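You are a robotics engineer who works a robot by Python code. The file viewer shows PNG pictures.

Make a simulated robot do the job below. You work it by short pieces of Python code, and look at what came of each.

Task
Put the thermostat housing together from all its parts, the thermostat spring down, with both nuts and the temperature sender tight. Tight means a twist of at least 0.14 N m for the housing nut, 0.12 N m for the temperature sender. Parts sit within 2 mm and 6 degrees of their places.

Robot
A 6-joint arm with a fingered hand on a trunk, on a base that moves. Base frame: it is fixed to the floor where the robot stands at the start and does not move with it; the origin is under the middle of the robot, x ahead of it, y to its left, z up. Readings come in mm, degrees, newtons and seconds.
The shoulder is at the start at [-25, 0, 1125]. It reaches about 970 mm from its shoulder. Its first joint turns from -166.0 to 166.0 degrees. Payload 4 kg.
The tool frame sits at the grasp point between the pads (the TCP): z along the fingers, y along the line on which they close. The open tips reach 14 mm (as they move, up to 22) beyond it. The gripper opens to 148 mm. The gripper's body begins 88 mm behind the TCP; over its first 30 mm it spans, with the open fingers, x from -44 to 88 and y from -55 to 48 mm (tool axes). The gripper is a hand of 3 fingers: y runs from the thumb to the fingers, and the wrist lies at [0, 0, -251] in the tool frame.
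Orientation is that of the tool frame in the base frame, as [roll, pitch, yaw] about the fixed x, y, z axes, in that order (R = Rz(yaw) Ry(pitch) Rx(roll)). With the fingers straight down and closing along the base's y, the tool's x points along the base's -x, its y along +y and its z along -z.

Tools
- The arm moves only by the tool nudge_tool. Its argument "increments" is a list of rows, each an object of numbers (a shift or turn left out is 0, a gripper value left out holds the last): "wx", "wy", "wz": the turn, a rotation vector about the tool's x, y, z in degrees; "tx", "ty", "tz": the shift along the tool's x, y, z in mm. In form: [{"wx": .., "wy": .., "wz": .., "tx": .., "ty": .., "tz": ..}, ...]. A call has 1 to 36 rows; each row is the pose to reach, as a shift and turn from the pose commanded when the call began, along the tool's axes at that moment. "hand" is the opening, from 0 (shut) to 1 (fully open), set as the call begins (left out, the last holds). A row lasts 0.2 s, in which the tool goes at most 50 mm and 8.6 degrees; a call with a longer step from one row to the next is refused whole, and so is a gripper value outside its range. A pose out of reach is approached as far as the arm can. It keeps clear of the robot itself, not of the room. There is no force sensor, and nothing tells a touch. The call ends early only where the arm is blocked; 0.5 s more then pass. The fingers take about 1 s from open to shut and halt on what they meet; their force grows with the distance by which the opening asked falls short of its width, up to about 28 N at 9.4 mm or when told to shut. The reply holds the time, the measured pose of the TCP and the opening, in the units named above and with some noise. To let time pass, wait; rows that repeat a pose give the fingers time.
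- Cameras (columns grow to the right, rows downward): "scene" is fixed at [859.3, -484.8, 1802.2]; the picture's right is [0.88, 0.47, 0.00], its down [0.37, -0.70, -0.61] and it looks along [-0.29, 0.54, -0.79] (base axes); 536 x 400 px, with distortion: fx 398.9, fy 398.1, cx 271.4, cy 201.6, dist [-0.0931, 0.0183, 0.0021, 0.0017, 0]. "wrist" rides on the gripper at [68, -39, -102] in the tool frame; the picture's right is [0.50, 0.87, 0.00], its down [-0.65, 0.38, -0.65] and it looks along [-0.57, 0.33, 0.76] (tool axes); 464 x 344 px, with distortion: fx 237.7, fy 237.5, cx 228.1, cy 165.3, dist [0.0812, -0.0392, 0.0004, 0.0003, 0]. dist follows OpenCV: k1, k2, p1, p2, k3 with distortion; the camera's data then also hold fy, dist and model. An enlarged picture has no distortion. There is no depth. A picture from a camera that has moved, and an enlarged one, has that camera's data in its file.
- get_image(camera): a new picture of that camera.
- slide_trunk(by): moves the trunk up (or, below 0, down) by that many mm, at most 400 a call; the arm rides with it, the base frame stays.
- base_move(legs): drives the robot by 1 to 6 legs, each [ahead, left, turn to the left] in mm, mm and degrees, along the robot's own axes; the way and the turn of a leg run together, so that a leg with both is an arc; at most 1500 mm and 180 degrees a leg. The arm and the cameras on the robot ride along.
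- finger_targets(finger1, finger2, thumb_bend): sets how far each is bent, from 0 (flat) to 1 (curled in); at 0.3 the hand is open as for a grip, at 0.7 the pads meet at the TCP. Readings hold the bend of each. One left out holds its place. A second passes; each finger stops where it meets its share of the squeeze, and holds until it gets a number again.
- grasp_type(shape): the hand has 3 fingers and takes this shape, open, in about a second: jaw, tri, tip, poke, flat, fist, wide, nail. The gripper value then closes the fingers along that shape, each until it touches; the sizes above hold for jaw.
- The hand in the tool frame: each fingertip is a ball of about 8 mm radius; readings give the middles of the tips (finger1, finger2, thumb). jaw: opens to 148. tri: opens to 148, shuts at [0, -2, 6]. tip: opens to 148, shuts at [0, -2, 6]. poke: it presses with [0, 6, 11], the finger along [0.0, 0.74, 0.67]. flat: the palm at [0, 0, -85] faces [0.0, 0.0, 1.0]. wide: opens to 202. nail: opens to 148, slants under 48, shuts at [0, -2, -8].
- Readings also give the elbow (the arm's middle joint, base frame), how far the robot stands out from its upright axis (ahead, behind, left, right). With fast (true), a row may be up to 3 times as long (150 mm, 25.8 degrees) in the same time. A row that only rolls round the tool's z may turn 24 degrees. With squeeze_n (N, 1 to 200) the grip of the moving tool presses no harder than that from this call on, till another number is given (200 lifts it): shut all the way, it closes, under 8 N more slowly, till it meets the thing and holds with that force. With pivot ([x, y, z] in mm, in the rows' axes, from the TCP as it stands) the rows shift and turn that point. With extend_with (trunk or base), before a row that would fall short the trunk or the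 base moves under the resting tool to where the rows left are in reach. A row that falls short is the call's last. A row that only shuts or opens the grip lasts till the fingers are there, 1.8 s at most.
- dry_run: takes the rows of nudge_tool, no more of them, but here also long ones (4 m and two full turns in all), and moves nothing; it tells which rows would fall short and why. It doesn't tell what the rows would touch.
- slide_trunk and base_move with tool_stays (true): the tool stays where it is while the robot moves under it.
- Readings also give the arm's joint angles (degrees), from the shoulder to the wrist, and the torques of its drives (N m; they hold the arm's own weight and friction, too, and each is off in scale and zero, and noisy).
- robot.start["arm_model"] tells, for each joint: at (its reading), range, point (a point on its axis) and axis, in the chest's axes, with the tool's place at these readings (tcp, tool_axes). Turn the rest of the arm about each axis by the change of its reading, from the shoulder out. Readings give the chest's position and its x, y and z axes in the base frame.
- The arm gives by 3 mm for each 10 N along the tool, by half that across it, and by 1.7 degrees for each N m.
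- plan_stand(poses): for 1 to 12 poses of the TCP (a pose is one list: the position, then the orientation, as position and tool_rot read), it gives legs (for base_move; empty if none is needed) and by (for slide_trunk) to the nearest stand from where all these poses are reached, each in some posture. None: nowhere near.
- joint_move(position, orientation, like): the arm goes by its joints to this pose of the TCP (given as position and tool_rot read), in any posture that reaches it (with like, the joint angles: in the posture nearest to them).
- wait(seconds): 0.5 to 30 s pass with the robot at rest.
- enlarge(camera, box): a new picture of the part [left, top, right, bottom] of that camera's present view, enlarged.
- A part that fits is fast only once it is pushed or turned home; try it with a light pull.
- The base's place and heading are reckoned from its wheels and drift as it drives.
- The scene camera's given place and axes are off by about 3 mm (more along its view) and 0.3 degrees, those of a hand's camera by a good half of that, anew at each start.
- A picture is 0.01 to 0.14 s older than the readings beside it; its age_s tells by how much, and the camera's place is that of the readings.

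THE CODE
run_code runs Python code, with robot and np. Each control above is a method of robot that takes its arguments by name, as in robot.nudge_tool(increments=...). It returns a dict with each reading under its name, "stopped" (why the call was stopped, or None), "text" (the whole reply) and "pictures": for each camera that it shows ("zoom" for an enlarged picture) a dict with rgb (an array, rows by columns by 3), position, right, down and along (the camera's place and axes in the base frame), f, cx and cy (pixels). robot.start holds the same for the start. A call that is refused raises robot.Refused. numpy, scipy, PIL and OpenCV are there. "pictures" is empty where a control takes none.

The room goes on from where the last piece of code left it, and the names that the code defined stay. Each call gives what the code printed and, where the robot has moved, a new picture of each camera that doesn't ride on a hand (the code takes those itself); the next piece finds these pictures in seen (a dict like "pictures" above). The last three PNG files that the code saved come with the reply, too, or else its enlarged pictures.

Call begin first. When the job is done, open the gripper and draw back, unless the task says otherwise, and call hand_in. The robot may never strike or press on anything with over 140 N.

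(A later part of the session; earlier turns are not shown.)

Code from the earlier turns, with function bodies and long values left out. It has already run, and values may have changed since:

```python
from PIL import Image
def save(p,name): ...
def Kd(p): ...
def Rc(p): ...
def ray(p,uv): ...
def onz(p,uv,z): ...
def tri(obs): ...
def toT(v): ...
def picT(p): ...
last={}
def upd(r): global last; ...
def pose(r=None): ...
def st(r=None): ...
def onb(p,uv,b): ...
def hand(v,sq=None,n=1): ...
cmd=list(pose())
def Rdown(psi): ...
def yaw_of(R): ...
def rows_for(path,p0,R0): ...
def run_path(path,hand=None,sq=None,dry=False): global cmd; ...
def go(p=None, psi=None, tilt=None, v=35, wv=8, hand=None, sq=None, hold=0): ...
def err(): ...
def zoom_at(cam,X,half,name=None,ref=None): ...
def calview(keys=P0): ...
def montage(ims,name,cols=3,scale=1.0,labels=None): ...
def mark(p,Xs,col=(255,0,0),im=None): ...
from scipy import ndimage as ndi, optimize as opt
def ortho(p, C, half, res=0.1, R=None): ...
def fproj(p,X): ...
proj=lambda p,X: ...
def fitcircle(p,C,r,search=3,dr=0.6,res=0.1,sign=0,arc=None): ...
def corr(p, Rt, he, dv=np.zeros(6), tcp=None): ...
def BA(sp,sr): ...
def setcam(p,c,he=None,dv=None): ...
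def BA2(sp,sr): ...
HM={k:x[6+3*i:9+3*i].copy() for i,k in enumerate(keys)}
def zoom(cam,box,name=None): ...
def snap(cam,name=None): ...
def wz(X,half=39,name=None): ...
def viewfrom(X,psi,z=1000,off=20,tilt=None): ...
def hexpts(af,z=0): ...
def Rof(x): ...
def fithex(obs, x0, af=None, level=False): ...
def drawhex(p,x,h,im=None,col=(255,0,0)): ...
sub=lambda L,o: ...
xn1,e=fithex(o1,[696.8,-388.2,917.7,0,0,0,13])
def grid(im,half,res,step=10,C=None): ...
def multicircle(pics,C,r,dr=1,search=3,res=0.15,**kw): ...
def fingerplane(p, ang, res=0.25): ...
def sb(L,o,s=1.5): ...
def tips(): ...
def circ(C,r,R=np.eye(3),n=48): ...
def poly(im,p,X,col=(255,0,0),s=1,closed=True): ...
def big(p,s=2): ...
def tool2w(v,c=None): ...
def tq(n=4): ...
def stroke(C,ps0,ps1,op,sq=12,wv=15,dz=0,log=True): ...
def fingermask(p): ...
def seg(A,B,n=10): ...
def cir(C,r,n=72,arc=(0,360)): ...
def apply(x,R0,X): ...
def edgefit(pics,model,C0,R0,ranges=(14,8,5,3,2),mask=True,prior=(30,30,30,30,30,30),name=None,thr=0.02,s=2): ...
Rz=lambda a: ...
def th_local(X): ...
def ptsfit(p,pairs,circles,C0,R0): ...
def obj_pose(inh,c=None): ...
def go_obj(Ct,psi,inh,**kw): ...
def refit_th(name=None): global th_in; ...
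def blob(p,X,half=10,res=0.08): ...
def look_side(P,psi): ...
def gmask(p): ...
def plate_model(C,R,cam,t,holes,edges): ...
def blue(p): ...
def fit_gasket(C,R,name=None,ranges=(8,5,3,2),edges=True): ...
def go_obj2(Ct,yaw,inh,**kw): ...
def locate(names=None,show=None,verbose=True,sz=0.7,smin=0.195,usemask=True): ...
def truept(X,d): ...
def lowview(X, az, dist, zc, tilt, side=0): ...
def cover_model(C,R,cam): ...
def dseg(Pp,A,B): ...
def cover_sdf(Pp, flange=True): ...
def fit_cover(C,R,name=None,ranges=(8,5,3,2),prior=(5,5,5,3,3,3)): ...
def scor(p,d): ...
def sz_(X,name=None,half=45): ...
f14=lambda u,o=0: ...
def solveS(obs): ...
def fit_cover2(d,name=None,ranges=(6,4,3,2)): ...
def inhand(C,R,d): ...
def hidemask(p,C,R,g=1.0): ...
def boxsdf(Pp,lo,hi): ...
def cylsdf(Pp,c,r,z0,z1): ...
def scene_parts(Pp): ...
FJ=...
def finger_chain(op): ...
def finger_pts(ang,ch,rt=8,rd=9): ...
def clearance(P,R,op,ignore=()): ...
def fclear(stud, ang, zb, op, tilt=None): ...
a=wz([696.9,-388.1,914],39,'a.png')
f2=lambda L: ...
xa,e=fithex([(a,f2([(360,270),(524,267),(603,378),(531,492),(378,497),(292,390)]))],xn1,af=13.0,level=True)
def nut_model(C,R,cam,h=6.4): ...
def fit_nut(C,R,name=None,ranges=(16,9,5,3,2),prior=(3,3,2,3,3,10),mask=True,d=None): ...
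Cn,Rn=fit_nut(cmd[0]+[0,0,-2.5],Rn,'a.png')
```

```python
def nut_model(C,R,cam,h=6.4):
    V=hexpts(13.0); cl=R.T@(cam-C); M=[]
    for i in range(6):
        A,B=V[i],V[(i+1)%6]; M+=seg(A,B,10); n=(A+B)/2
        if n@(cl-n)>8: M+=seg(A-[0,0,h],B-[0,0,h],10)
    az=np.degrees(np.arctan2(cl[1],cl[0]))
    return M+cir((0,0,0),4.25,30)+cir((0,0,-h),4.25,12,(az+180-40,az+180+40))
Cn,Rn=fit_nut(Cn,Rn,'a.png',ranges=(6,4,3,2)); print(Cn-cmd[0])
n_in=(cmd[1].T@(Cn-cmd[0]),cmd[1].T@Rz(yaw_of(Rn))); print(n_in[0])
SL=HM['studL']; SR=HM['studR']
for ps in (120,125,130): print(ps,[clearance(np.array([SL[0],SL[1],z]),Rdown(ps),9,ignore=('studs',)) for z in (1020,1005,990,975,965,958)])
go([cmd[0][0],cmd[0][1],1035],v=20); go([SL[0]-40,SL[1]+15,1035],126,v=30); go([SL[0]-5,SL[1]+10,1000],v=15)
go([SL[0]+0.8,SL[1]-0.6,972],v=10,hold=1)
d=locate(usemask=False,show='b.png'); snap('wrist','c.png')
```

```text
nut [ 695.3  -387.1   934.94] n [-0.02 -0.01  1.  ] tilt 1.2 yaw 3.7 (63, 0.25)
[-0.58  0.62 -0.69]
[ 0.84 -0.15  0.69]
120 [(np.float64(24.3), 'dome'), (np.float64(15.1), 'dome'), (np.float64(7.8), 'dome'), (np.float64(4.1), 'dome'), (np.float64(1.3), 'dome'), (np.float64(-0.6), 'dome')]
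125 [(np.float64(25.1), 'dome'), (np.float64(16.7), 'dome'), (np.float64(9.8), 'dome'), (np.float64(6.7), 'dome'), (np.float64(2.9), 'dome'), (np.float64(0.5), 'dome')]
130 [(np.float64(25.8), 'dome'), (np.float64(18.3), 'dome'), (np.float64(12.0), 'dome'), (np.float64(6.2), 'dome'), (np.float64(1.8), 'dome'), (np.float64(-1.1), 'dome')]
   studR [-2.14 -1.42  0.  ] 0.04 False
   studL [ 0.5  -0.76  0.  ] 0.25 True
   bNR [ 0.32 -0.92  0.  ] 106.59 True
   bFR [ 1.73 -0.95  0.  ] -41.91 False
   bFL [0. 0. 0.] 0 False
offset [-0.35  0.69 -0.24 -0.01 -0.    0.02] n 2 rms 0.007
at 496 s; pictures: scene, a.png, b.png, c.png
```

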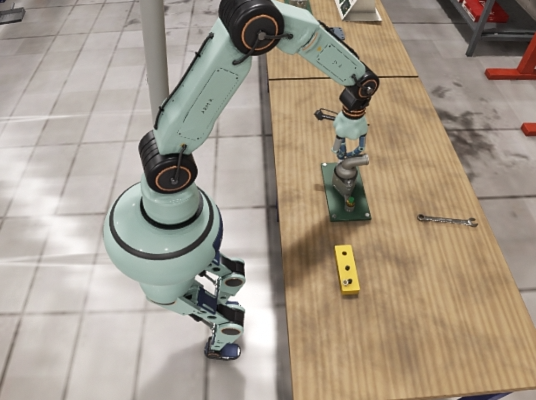

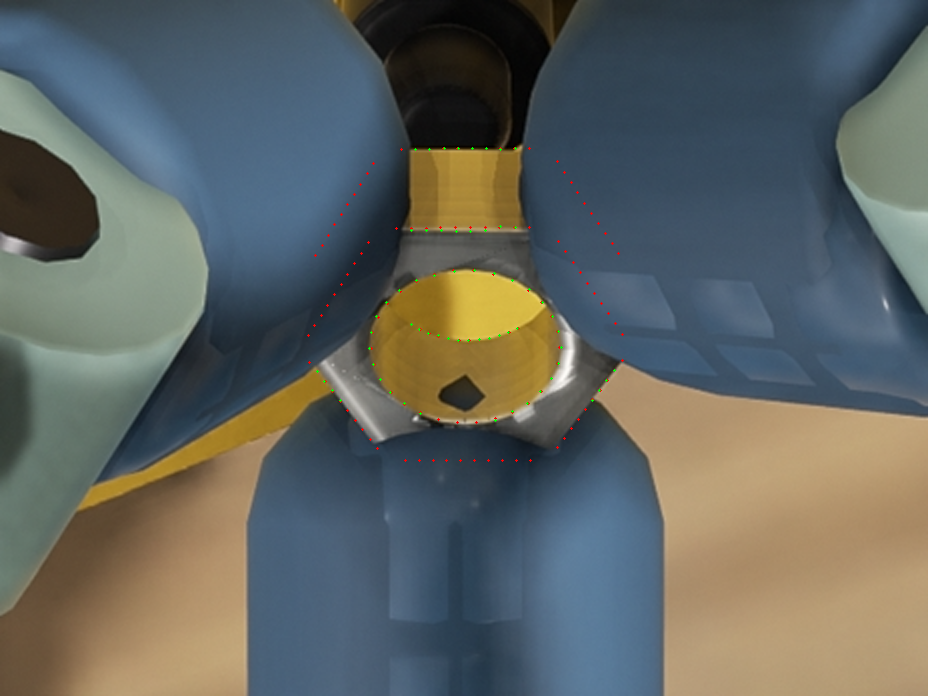

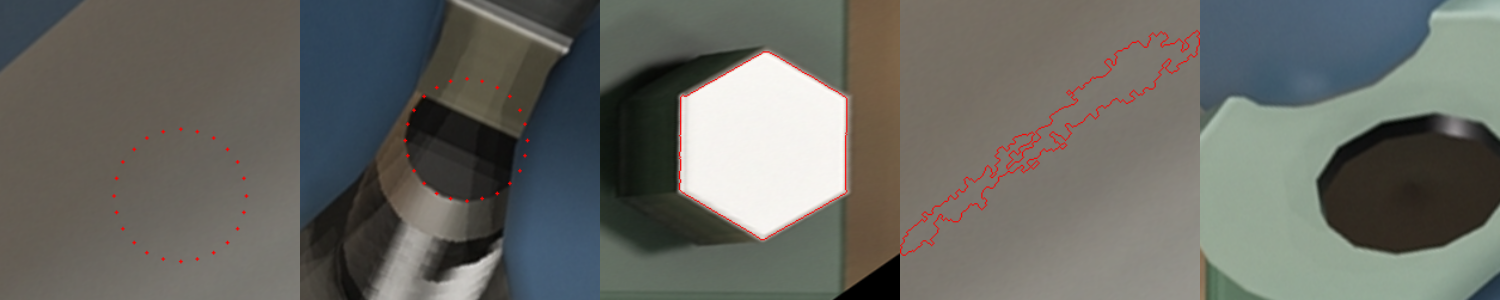

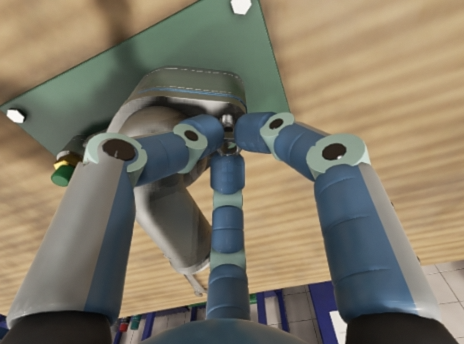

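```python
NC=np.array([SL[0]+0.8,SL[1]-1.0,0]); ims=[]
def nutstate(names):
    d=locate(names,verbose=False)
    if d is None: d=np.zeros(6)
    C,R=obj_pose(n_in); C,R=fit_nut(C,R,ranges=(8,5,3,2)); return truept(C,d),R,d
for z in (962,959.5,958.3,957.2,956.2):
    go(NC+[0,0,z],v=2,hold=1); T=tq(2)[0]; print(z,T,last['opening'])
    C,R,d=nutstate(['bNR','bNL']); print('   nut top - stud top',C-SL)
    ims.append(wz(cmd[0]+[0,0,-4],39))
    if z==962: T0=T
    if T[3]>T0[3]+0.7: break
montage(ims,'a.png',3); sz_(SL,'b.png')
```

```text
962 [ -1.88 -17.11   1.17  -5.81  -0.17   0.06  -0.06] 8.8
no landmarks
nut [738.19 -48.57 960.96] n [0.01 0.   1.  ] tilt 0.8 yaw 4.3 (57, 0.37)
   nut top - stud top [ 0.04 -0.61  8.65]
959.5 [ -1.77 -17.15   1.17  -5.94  -0.16   0.06  -0.09] 8.8
no landmarks
nut [738.17 -48.61 958.43] n [ 0.01 -0.04  1.  ] tilt 2.3 yaw 6.6 (58, 0.44)
   nut top - stud top [ 0.02 -0.65  6.13]
958.3 [ -1.95 -17.02   1.2   -5.91  -0.15   0.03  -0.04] 8.8
no landmarks
nut [738.09 -48.52 957.38] n [-0.05 -0.    1.  ] tilt 2.8 yaw 5.3 (54, 0.31)
   nut top - stud top [-0.06 -0.56  5.07]
957.2 [ -1.8  -17.11   1.29  -5.76  -0.17   0.06  -0.06] 8.8
no landmarks
nut [737.81 -48.37 956.75] n [-0.05  0.01  1.  ] tilt 3.2 yaw 2.7 (55, 0.26)
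   nut top - stud top [-0.33 -0.41  4.45]
956.2 [ -1.65 -17.12   1.2   -5.88  -0.22   0.07  -0.06] 8.1
no landmarks
nut [738.31 -48.51 955.06] n [-0.07  0.18  0.98] tilt 10.9 yaw 57.2 (30, 0.44)
   nut top - stud top [ 0.16 -0.56  2.76]
at 505 s; pictures: scene, a.png, b.png
```

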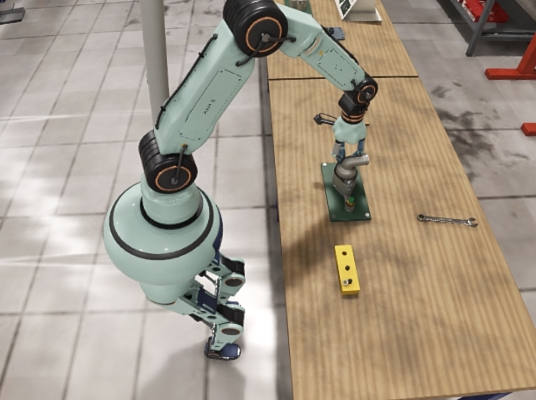

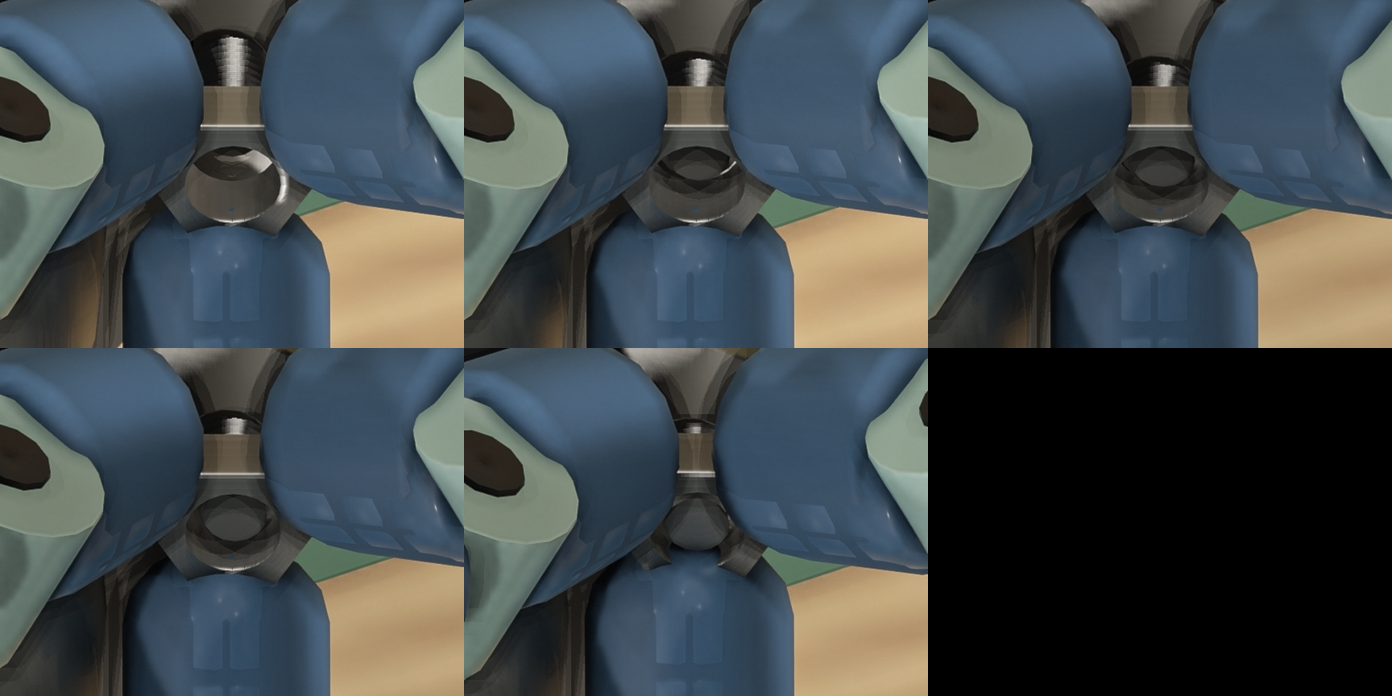

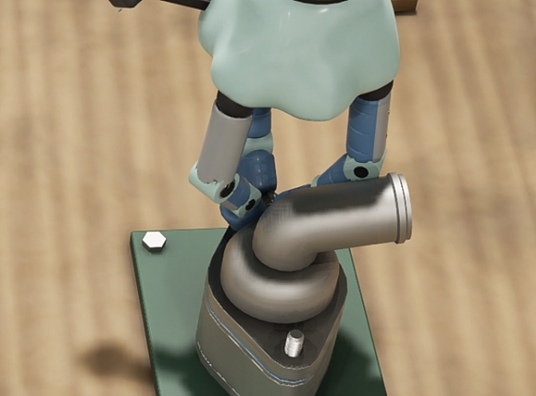

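```python
ims=[]
for z in (955.2,954.2):
    go(NC+[0,0,z],v=2,hold=1); T=tq(2)[0]; print(z,T,last['opening'],tips(),err()[0]); ims.append(wz(cmd[0]+[0,0,-4],39))
    if T[3]>T0[3]+0.6: break
montage(ims,'a.png',2,1.5)
```

```text
955.2 [ -1.75 -15.96   1.34  -5.18  -0.18   0.    -0.09] 8.3 [9.07 3.8  9.37 4.3  8.73 5.4 ] [-1.76  1.73 -0.6 ]
at 507 s; pictures: scene, a.png
```

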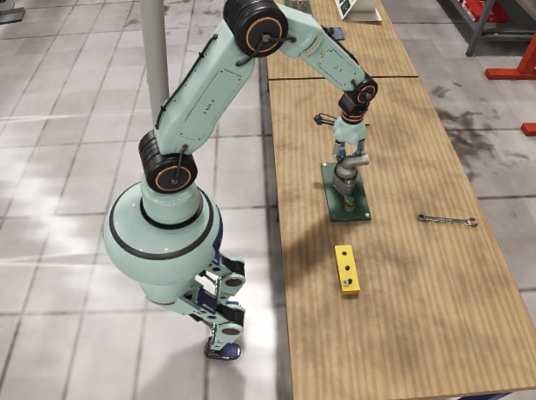

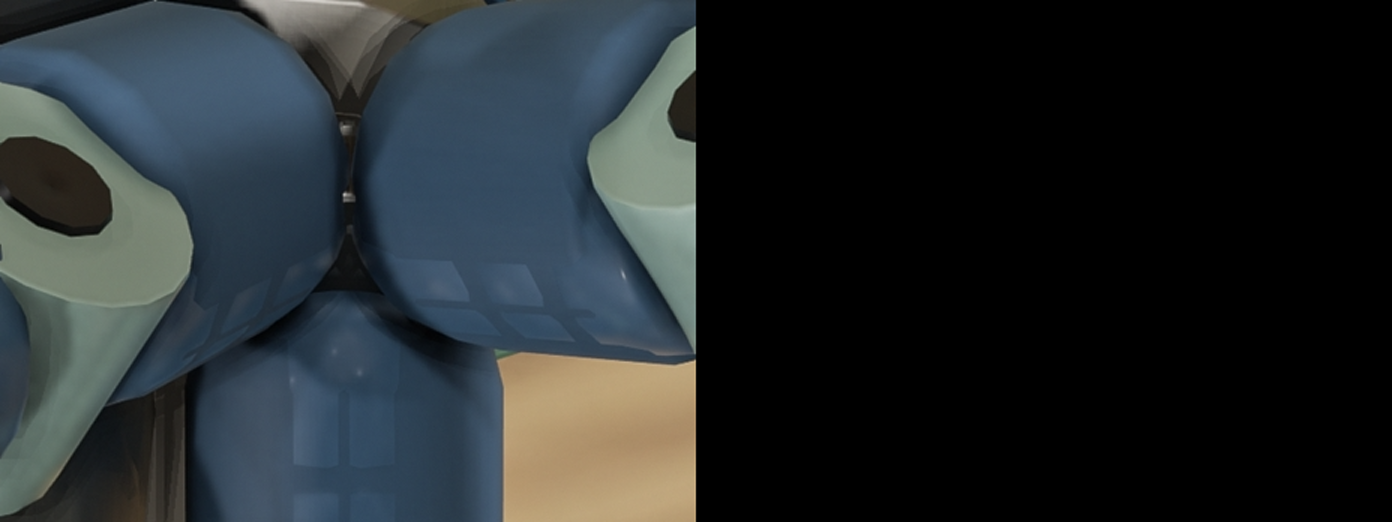

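```python
go(NC+[0,0,956],hold=1); print(tq(2)[0]); hand(21/148,n=3); print(last['opening'],tips(),tq(2)[0])
a=wz(cmd[0]+[0,0,-4],39); Image.fromarray(big(a)).save('a.png')
C,R=fit_nut(np.array([SL[0],SL[1],955.2]),Rz(6),'b.png',prior=(3,3,2,3,3,20)); print(C-SL)
```

```text
[ -1.66 -15.59   1.3   -5.18  -0.16   0.    -0.08]
22.2 [18.54  5.9  18.44  5.9  19.8   6.3 ] [ -2.08 -16.2    1.1   -5.26  -0.09   0.2   -0.05]
nut [738.64 -48.59 954.1 ] n [-0.02  0.01  1.  ] tilt 1.2 yaw 5.5 (109, 0.25)
[ 0.49 -0.63  1.79]
at 511 s; pictures: scene, a.png, b.png
```

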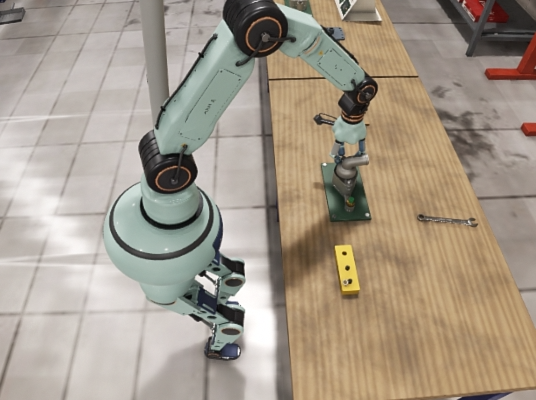

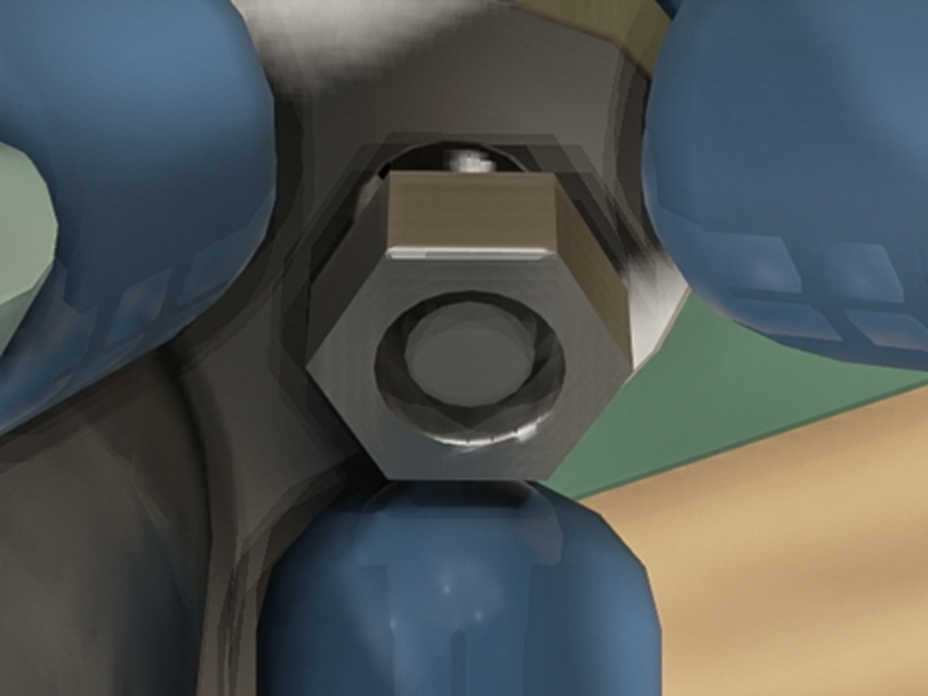

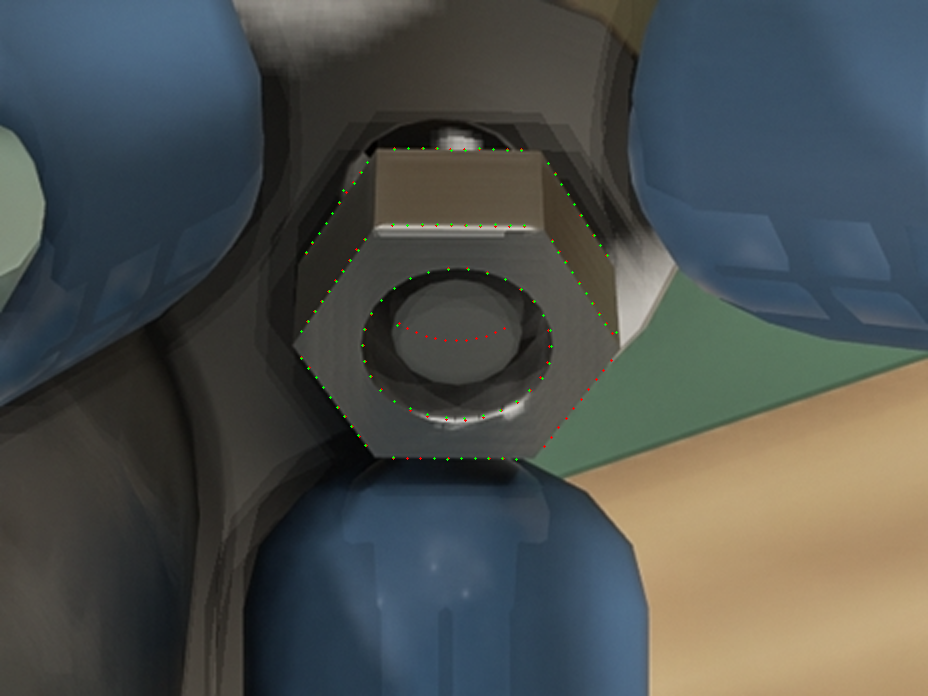

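```python
go(NC+[0,1.5,975],v=5); go(NC+[-3,8,1000],v=10); go(NC+[-10,15,1050],v=15)
ims=[]
for op in (148,120,95):
    hand(op/148,sq=200,n=2); print(last['opening'],tips()); ims.append(fingerplane(snap('wrist'),270))
montage(ims,'a.png',3)
```

```text
147.8 [81.37  6.4  82.22  5.6  81.5   6.5 ]
117.9 [67.74  5.6  67.49  5.9  67.7   6.3 ]
77.7 [43.48  6.5  44.64  5.8  48.3   5.8 ]
at 519 s; pictures: scene, a.png
```

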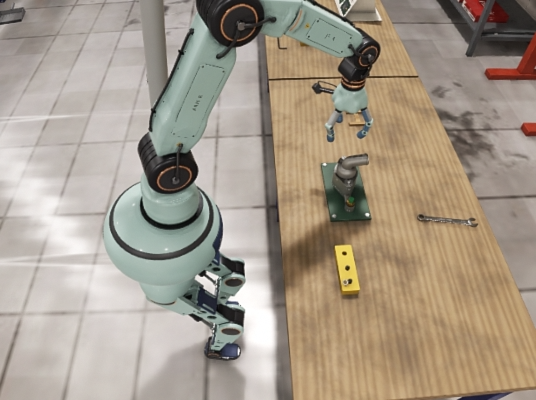

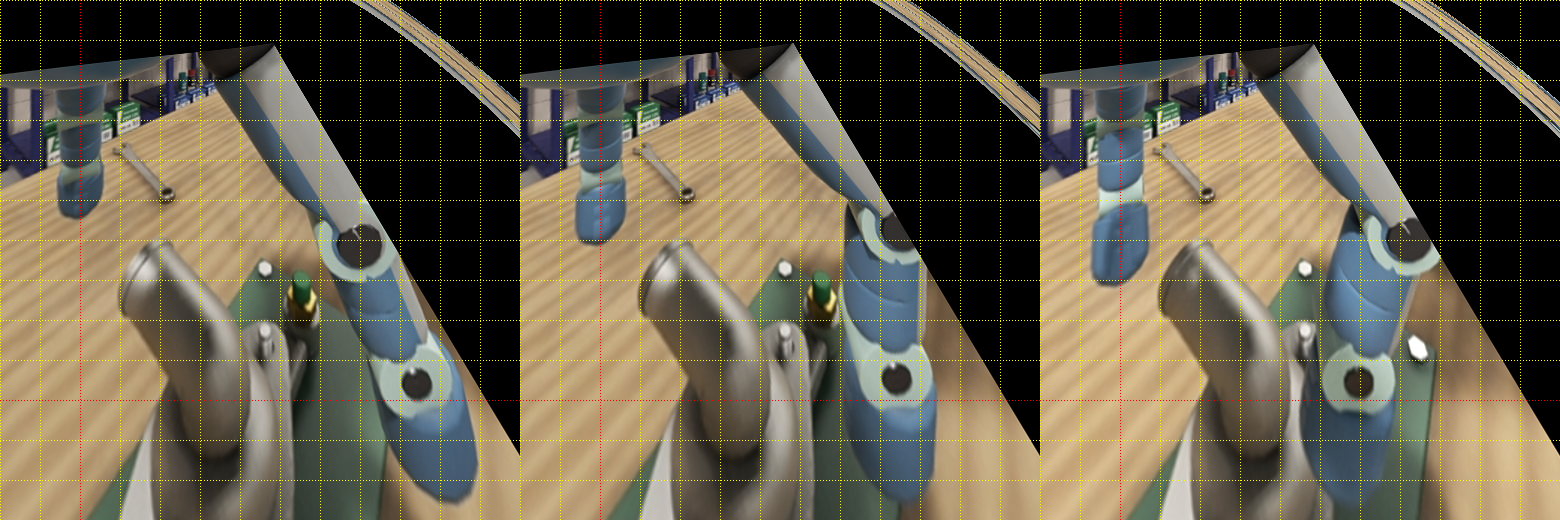

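```python
FJ[120]=[(68,6),(69.7,-17),(71,-50),(36,-88)]; FJ[148]=[(82,6),(78.4,-16.3),(66,-46.6),(36,-88)]
SPX=np.array([[0,0,20],[0,0,28],[0,2,35],[0,7,41],[0,14,44],[0,50,50.5]])
def thumb_pose(S,out,th,rho,zb,psi,rt):
    # TCP pose that puts the thumb's ball at angle out+th, radius rho from the stud
    ang=np.radians(out+th); B=np.array([S[0]+rho*np.cos(ang),S[1]+rho*np.sin(ang),zb]); R=Rdown(psi)
    return B-R@np.array([0,-rt,6.]),R
for S,out,psi in ((SL,90,0),(SR,270,180)):
  for op,rt in ((120,68),(135,75.5)):
    print(out,op,[(th,)+clearance(*thumb_pose(S,out,th,13.3,950,psi,rt),op,ignore=('studs','flange')) for th in (-120,-110,-90,0,90,110,120)])
hand(120/148,n=4); upd(robot.wait(seconds=1)); print(last['opening'],last['fingertips'])
```

```text
90 120 [(-120, np.float64(3.4), 'dome'), (-110, np.float64(5.7), 'dome'), (-90, np.float64(10.3), 'dome'), (0, np.float64(20.9), 'dome'), (90, np.float64(10.1), 'dome'), (110, np.float64(5.6), 'dome'), (120, np.float64(3.3), 'dome')]
90 135 [(-120, np.float64(2.9), 'dome'), (-110, np.float64(5.2), 'dome'), (-90, np.float64(9.7), 'dome'), (0, np.float64(20.9), 'dome'), (90, np.float64(9.6), 'dome'), (110, np.float64(5.0), 'dome'), (120, np.float64(2.7), 'dome')]
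270 120 [(-120, np.float64(3.4), 'dome'), (-110, np.float64(5.7), 'dome'), (-90, np.float64(10.3), 'dome'), (0, np.float64(21.3), 'dome'), (90, np.float64(10.1), 'dome'), (110, np.float64(5.6), 'dome'), (120, np.float64(3.3), 'dome')]
270 135 [(-120, np.float64(2.9), 'dome'), (-110, np.float64(5.2), 'dome'), (-90, np.float64(9.7), 'dome'), (0, np.float64(20.9), 'dome'), (90, np.float64(9.6), 'dome'), (110, np.float64(5.0), 'dome'), (120, np.float64(2.7), 'dome')]
119.2 [[58.4, 33.7, 5.5], [-58.9, 33.9, 6.1], [0.2, -67.9, 6.2]]
at 521 s; pictures: scene
```

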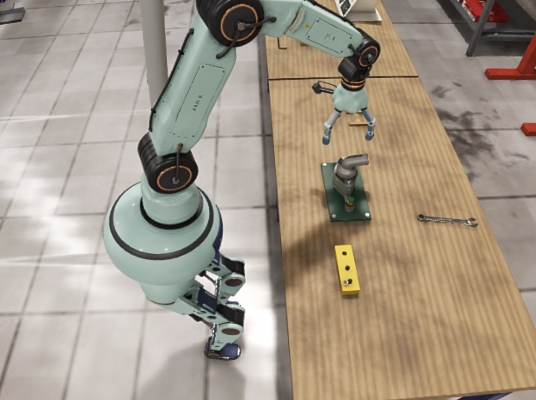

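```python
RT_=68.0
P,R=thumb_pose(SL,90,95,21,950.3,0,RT_)
print([clearance(P+[0,0,h],R,120,ignore=('flange',)) for h in (100,80,60,40,20,10,0)])
go([cmd[0][0],cmd[0][1],1060]); go([P[0],P[1],1060],0,v=25); go(P+[0,0,25],v=15); go(P+[0,0,3],v=6,hold=1); st()
d=locate(['bNR','bNL','bFL','bFR','studR'],show='b.png'); snap('wrist','c.png')
a=wz([SL[0],SL[1],950],45); Image.fromarray(big(a)).save('a.png')
```

```text
[(np.float64(59.2), 'dome'), (np.float64(46.1), 'dome'), (np.float64(34.4), 'dome'), (np.float64(26.6), 'dome'), (np.float64(15.5), 'dome'), (np.float64(10.8), 'studs'), (np.float64(8.9), 'studs')]
t 528.1 pos [ 716.22 -116.    960.1 ] rpy [180.    0.    0.2] open 119.2 jaw bend [0.38, 0.37, 0.38] q [-13.0, 18.4, 0.0, 113.0, -2.6, 41.2, 102.6]
   bNR [ 0.77 -1.45  0.  ] 106.98 True
   bNL [1.87 4.34 0.  ] -196.77 False
   bFR [1.82 1.28 0.  ] -187.02 False
   studR [ 1.14 -1.31  0.  ] 0.39 True
offset [-1.24  1.11 -0.31  0.03 -0.07  0.07] n 2 rms 0.038
at 528 s; pictures: scene, b.png, c.png, a.png
```

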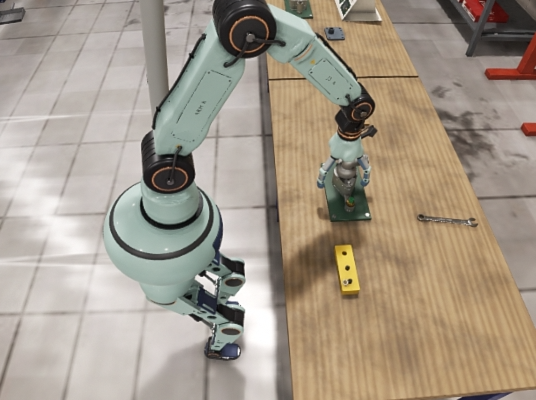

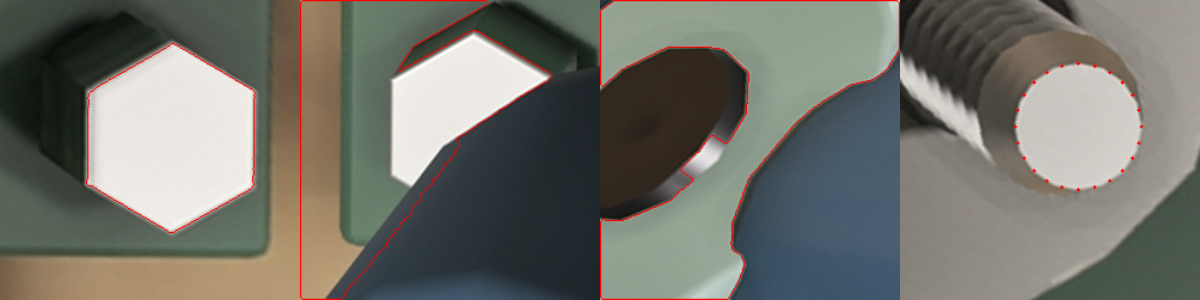

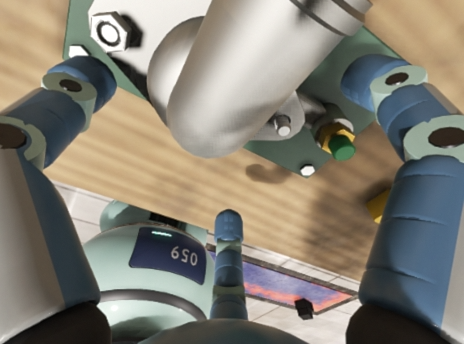

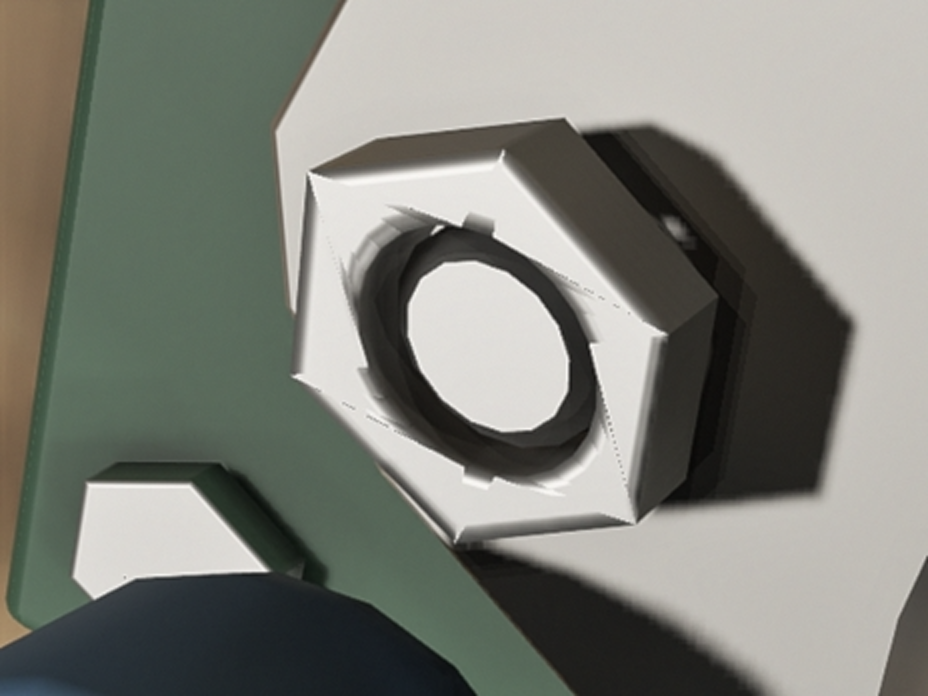

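```python
def nut_gauge(S,h0,name=None,hr=1.6):
    p=wz([S[0],S[1],S[2]+h0-2],45)
    Y,rr,s_,v=fitcircle(p,S,2.98,2.5,0.15,0.06)
    g=ndi.gaussian_filter(np.log(p['rgb'].astype(np.float32).mean(2)+20),1.0); gy,gx=np.gradient(g); best=(-1,)
    for yaw in np.arange(0,60,1.0):
        R=Rz(yaw); M=nut_model(Y,R,p['position'])[:-42]; Pm=np.array([m[0] for m in M])@R.T; Tm=np.array([m[1] for m in M])@R.T
        for h in np.arange(h0-hr,h0+hr+.01,0.1):
            q=proj(p,Pm+Y+[0,0,h]); t=proj(p,Pm+Y+[0,0,h]+0.1*Tm)-q; t/=np.linalg.norm(t,axis=1)[:,None]
            sc=np.sqrt(np.abs(-ndi.map_coordinates(gx,[q[:,1],q[:,0]],order=1)*t[:,1]+ndi.map_coordinates(gy,[q[:,1],q[:,0]],order=1)*t[:,0])).mean()
            if sc>best[0]: best=(sc,yaw,h)
    sc,yaw,h=best; im=drawhex(p,np.r_[Y+[0,0,h],0,0,yaw,13.0],6.4); poly(im,p,circ(Y,3),(0,255,0))
    if name: Image.fromarray(im).save(name)
    return dict(yaw=yaw,h=round(h,2),sc=round(float(sc),2),off=(Y-S)[:2].round(2),ss=round(s_,2)),im
g,im=nut_gauge(SL,1.0); print(g); ims=[im]
TO=np.array([1.0,-0.8,0.3])
def thumb_path(S,out,pts,psi):
    return [(lambda PR:(PR[0]+TO,PR[1]))(thumb_pose(S,out,th,rho,zb,psi,RT_)) for th,rho,zb in pts]
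run_path(thumb_path(SL,90,[(100,18,950.3),(100,15,950.3),(100,13.3,950.3),(100,13.3,950.3)],0)); print(tq(1)[0])
th=100
for k in range(4):
    run_path(thumb_path(SL,90,[(th-7.5,13.3,950.3),(th-15,13.3,950.3),(th-15,13.3,950.3)],0)); th-=15
    g,im=nut_gauge(SL,1.0); print(th,g,tq(1)[0],last['fingertips'][2]); ims.append(im)
montage(ims,'a.png',3)
```

```text
{'yaw': np.float64(5.0), 'h': np.float64(1.0), 'sc': 0.35, 'off': array([ 1.35, -1.55]), 'ss': np.float64(0.59)}
[ -1.25 -16.31   1.11  -6.95  -0.09  -0.64   0.08]
85 {'yaw': np.float64(5.0), 'h': np.float64(0.8), 'sc': 0.35, 'off': array([ 1.29, -0.32]), 'ss': np.float64(0.57)} [ -1.27 -16.42   1.34  -6.2   -0.12  -0.44   0.05] [0.2, -67.9, 6.2]
70 {'yaw': np.float64(6.0), 'h': np.float64(1.0), 'sc': 0.36, 'off': array([ 0.74, -0.37]), 'ss': np.float64(0.57)} [ -1.31 -16.28   1.15  -6.04  -0.23  -0.24   0.  ] [0.2, -67.9, 6.2]
55 {'yaw': np.float64(6.0), 'h': np.float64(1.0), 'sc': 0.37, 'off': array([ 1.3 , -1.36]), 'ss': np.float64(0.56)} [ -1.51 -16.19   1.1   -5.98  -0.14  -0.11  -0.05] [0.2, -67.9, 6.2]
40 {'yaw': np.float64(6.0), 'h': np.float64(1.1), 'sc': 0.37, 'off': array([ 1.22, -1.13]), 'ss': np.float64(0.43)} [ -1.26 -16.51   1.02  -5.92  -0.19  -0.21  -0.01] [0.1, -69.2, 5.6]
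at 535 s; pictures: scene, a.png
```

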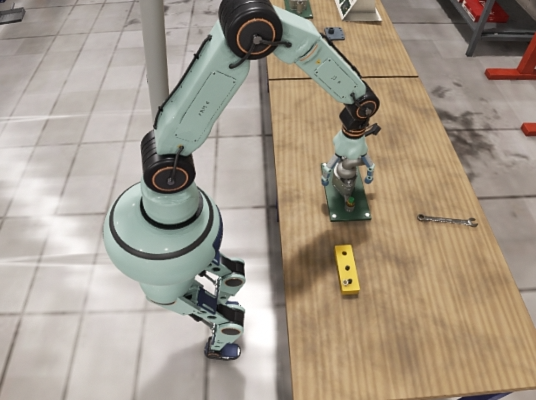

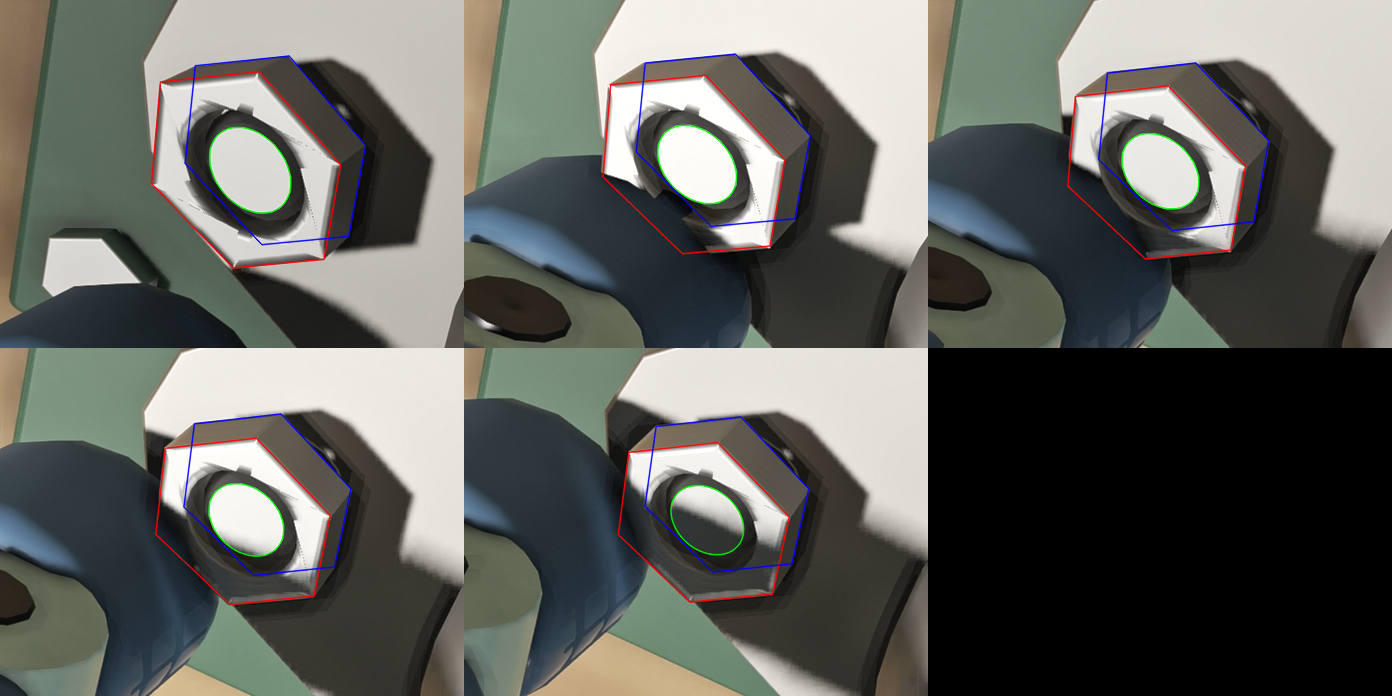

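```python
ims=[]
run_path(thumb_path(SL,90,[(th,12,950.3),(th,10.8,950.3),(th,10.8,950.3)],0)); g,im=nut_gauge(SL,1.0); print(th,g,tq(1)[0],last['fingertips'][2]); ims.append(im)
for k in range(5):
    run_path(thumb_path(SL,90,[(th-7.5,10.8,950.3),(th-15,10.8,950.3),(th-15,10.8,950.3)],0)); th-=15
    g,im=nut_gauge(SL,1.0); print(th,g,tq(1)[0],last['fingertips'][2]); ims.append(im)
montage(ims,'a.png',3)
```

```text
40 {'yaw': np.float64(6.0), 'h': np.float64(1.1), 'sc': 0.37, 'off': array([ 2.11, -1.73]), 'ss': np.float64(0.4)} [ -0.32 -16.19   1.06  -6.56  -0.59  -0.4    0.15] [0.1, -69.2, 5.6]
25 {'yaw': np.float64(5.0), 'h': np.float64(1.7), 'sc': 0.24, 'off': array([ 1.9 , -1.17]), 'ss': np.float64(0.24)} [  0.31 -16.27   1.16  -6.12  -0.7   -0.03   0.01] [0.1, -69.2, 5.6]
10 {'yaw': np.float64(5.0), 'h': np.float64(0.9), 'sc': 0.33, 'off': array([ 1.27, -1.82]), 'ss': np.float64(0.23)} [  0.48 -16.71   1.27  -6.22  -0.73  -0.29   0.07] [-0.5, -67.9, 6.3]
-5 {'yaw': np.float64(59.0), 'h': np.float64(0.9), 'sc': 0.3, 'off': array([ 0.68, -1.75]), 'ss': np.float64(0.25)} [  0.36 -16.61   1.29  -6.1   -0.75  -0.17   0.03] [-0.5, -67.9, 6.3]
-20 {'yaw': np.float64(47.0), 'h': np.float64(0.8), 'sc': 0.25, 'off': array([ 0.76, -2.26]), 'ss': np.float64(0.26)} [ -0.08 -16.77   1.35  -5.82  -0.72  -0.04   0.03] [-0.5, -67.9, 6.3]
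-35 {'yaw': np.float64(37.0), 'h': np.float64(0.8), 'sc': 0.23, 'off': array([ 0.55, -2.39]), 'ss': np.float64(0.35)} [  0.07 -17.06   1.11  -5.8   -0.57   0.07  -0.06] [-0.5, -67.9, 6.3]
at 543 s; pictures: scene, a.png
```

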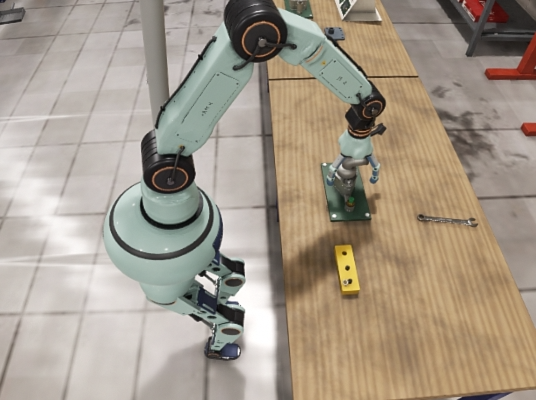

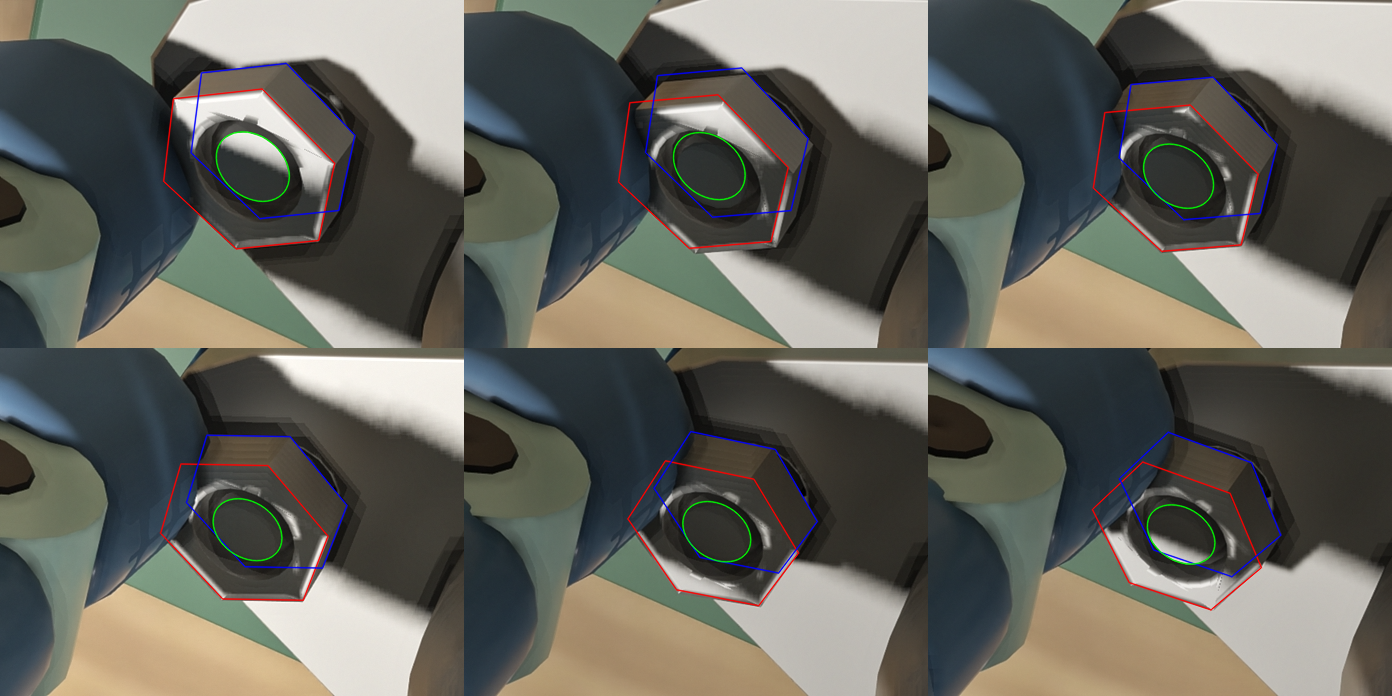

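```python
ims=[]
for k in range(4):
    run_path(thumb_path(SL,90,[(th-8.5,9.8,950.3),(th-17,9.8,950.3),(th-17,9.8,950.3)],0)); th-=17
    g,im=nut_gauge(SL,0.8); print(th,g,tq(1)[0],last['fingertips'][2]); ims.append(im)
run_path(thumb_path(SL,90,[(th,14,950.3),(th,19,950.3),(th+10,19,950.3),(th+10,19,950.3)],0)); th+=10
g,im=nut_gauge(SL,0.8); print(th,g,tq(1)[0],last['fingertips'][2]); ims.append(im)
montage(ims,'a.png',3)
```

```text
-52 {'yaw': np.float64(19.0), 'h': np.float64(0.8), 'sc': 0.24, 'off': array([-0.04, -2.25]), 'ss': np.float64(0.47)} [ -0.02 -16.35   1.33  -5.08  -0.92   0.58  -0.15] [0.0, -67.9, 6.0]
-69 {'yaw': np.float64(57.0), 'h': np.float64(0.3), 'sc': 0.23, 'off': array([-0.84, -2.33]), 'ss': np.float64(0.4)} [ -0.09 -16.57   1.25  -4.11  -0.83   0.97  -0.28] [0.0, -67.9, 6.0]
-86 {'yaw': np.float64(33.0), 'h': np.float64(1.8), 'sc': 0.14, 'off': array([0.54, 2.88]), 'ss': np.float64(0.16)} [ -1.84 -16.09   1.11  -4.16  -0.25   1.12  -0.31] [-0.2, -66.0, 6.0]
-103 {'yaw': np.float64(35.0), 'h': np.float64(1.1), 'sc': 0.1, 'off': array([-1.7 , -2.14]), 'ss': np.float64(0.13)} [ -1.92 -15.98   1.39  -3.79  -0.33   1.1   -0.36] [-0.4, -69.4, 6.4]
-93 {'yaw': np.float64(25.0), 'h': np.float64(0.4), 'sc': 0.15, 'off': array([ 0.26, -0.26]), 'ss': np.float64(0.19)} [ -1.49 -17.36   1.1   -5.75  -0.18   0.01  -0.09] [0.0, -67.5, 6.2]
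at 550 s; pictures: scene, a.png
```

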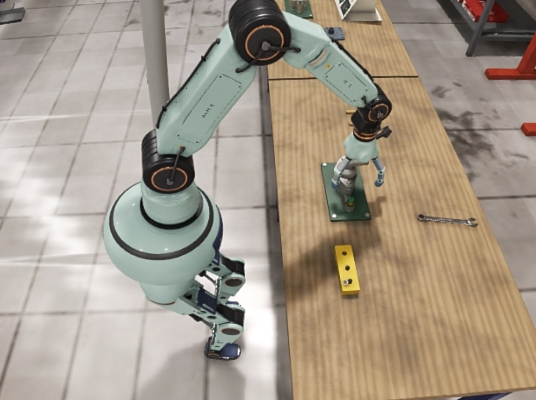

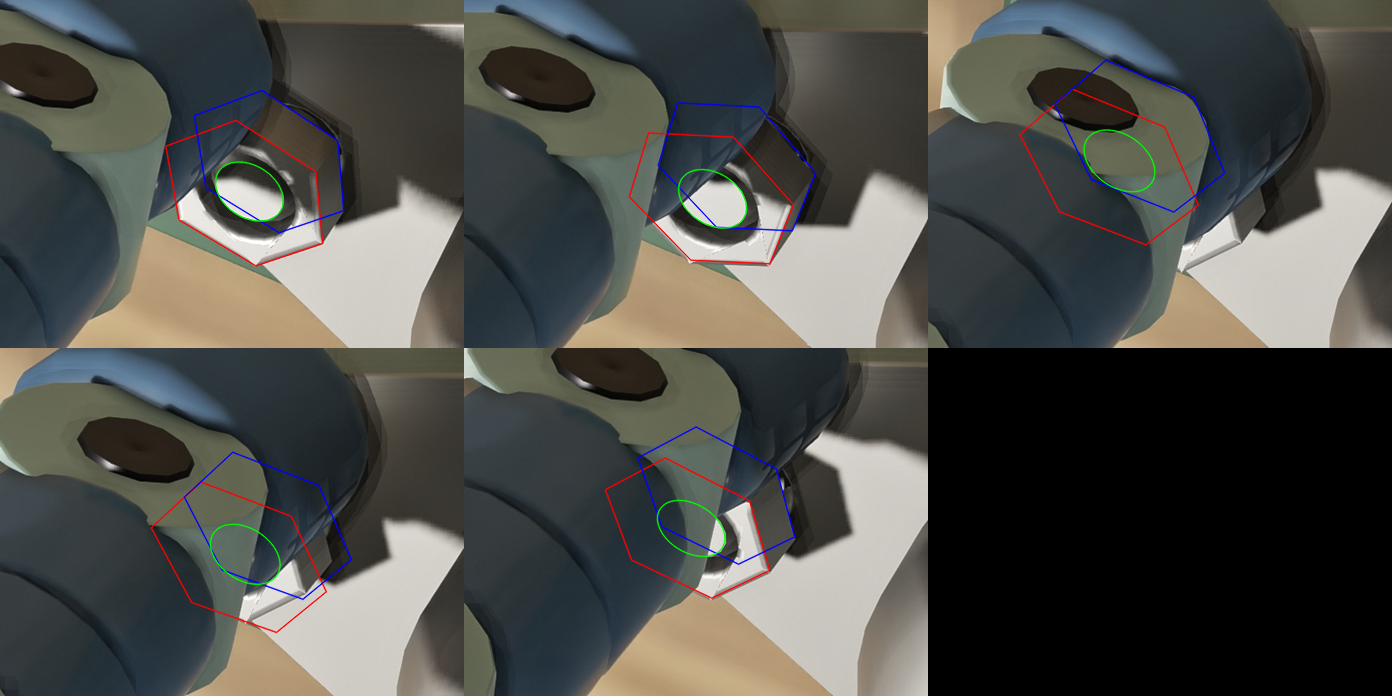

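```python
def sweep_back(S,out,psi,zb,th0,th1=100):
    pts=[(t,20.5,zb) for t in np.linspace(th0,th1,9)]+[(th1,20.5,zb)]
    run_path(thumb_path(S,out,pts,psi))
def sweep(S,out,psi,zb,rho=9.8,th0=100,th1=-103):
    pts=[(th0,15,zb),(th0,12,zb),(th0,rho+0.8,zb)]+[(t,rho+0.5*(abs(t)>60),zb) for t in np.linspace(th0,th1,22)[1:]]+[(th1,rho+0.5,zb)]
    run_path(thumb_path(S,out,pts,psi)); T=last['joint torques']
    run_path(thumb_path(S,out,[(th1,14,zb),(th1+4,20.5,zb)],psi)); return T
sweep_back(SL,90,0,950.3,th); g,im=nut_gauge(SL,0.5); print(g); ims=[im]; h=g['h']
for k in range(2):
    T=sweep(SL,90,0,950.2); sweep_back(SL,90,0,950.2,-99); g,im=nut_gauge(SL,h-0.7); h=g['h']; print(g,T); ims.append(im)
montage(ims,'a.png',3)
```

```text
{'yaw': np.float64(24.0), 'h': np.float64(0.6), 'sc': 0.37, 'off': array([1.39, 0.04]), 'ss': np.float64(0.59)}
{'yaw': np.float64(10.0), 'h': np.float64(0.0), 'sc': 0.35, 'off': array([ 1.22, -0.35]), 'ss': np.float64(0.57)} [-2.62, -15.86, 1.09, -3.53, -0.13, 1.2, -0.35]
{'yaw': np.float64(14.0), 'h': np.float64(-0.6), 'sc': 0.38, 'off': array([ 0.52, -0.68]), 'ss': np.float64(0.55)} [-2.1, -15.85, 1.45, -3.98, -0.12, 0.91, -0.3]
at 570 s; pictures: scene, a.png
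```

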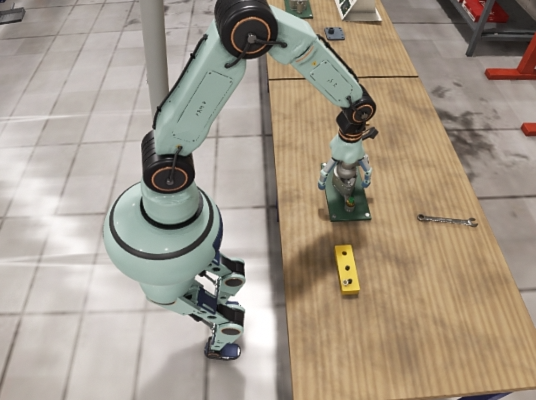

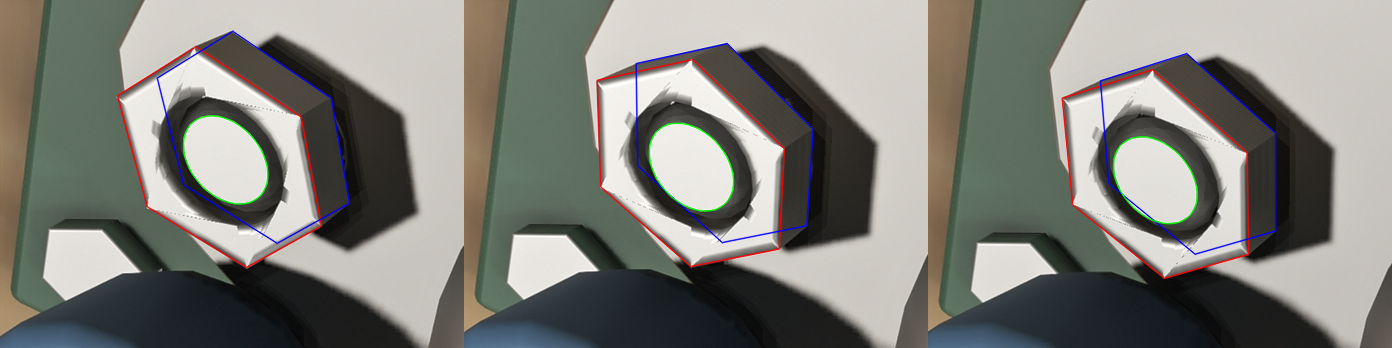

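```python
ims=[]
for k in range(5):
    zb=max(949.5,949.9-0.1*k)
    T=sweep(SL,90,0,zb); sweep_back(SL,90,0,zb+0.3,-99); g,im=nut_gauge(SL,h-0.5); h=g['h']; print(g,T); ims.append(im)
    if h<-3.2: break
montage(ims,'a.png',3)
```

```text
{'yaw': np.float64(12.0), 'h': np.float64(-1.2), 'sc': 0.38, 'off': array([ 0.78, -1.14]), 'ss': np.float64(0.53)} [-2.51, -16.05, 1.27, -4.77, -0.16, 0.67, -0.21]
{'yaw': np.float64(7.0), 'h': np.float64(-1.5), 'sc': 0.4, 'off': array([1.65, 0.51]), 'ss': np.float64(0.53)} [-2.41, -15.82, 1.12, -4.64, -0.17, 0.58, -0.21]
{'yaw': np.float64(11.0), 'h': np.float64(-2.0), 'sc': 0.39, 'off': array([ 1.83, -1.59]), 'ss': np.float64(0.51)} [-2.7, -15.97, 1.28, -4.33, 0.05, 0.84, -0.24]
{'yaw': np.float64(17.0), 'h': np.float64(-2.4), 'sc': 0.42, 'off': array([1.45, 0.35]), 'ss': np.float64(0.5)} [-2.29, -16.17, 1.17, -3.75, -0.22, 1.08, -0.32]
{'yaw': np.float64(21.0), 'h': np.float64(-2.9), 'sc': 0.42, 'off': array([0.62, 1.06]), 'ss': np.float64(0.45)} [-2.44, -15.87, 1.19, -4.56, -0.08, 0.56, -0.18]
at 613 s; pictures: scene, a.png
```

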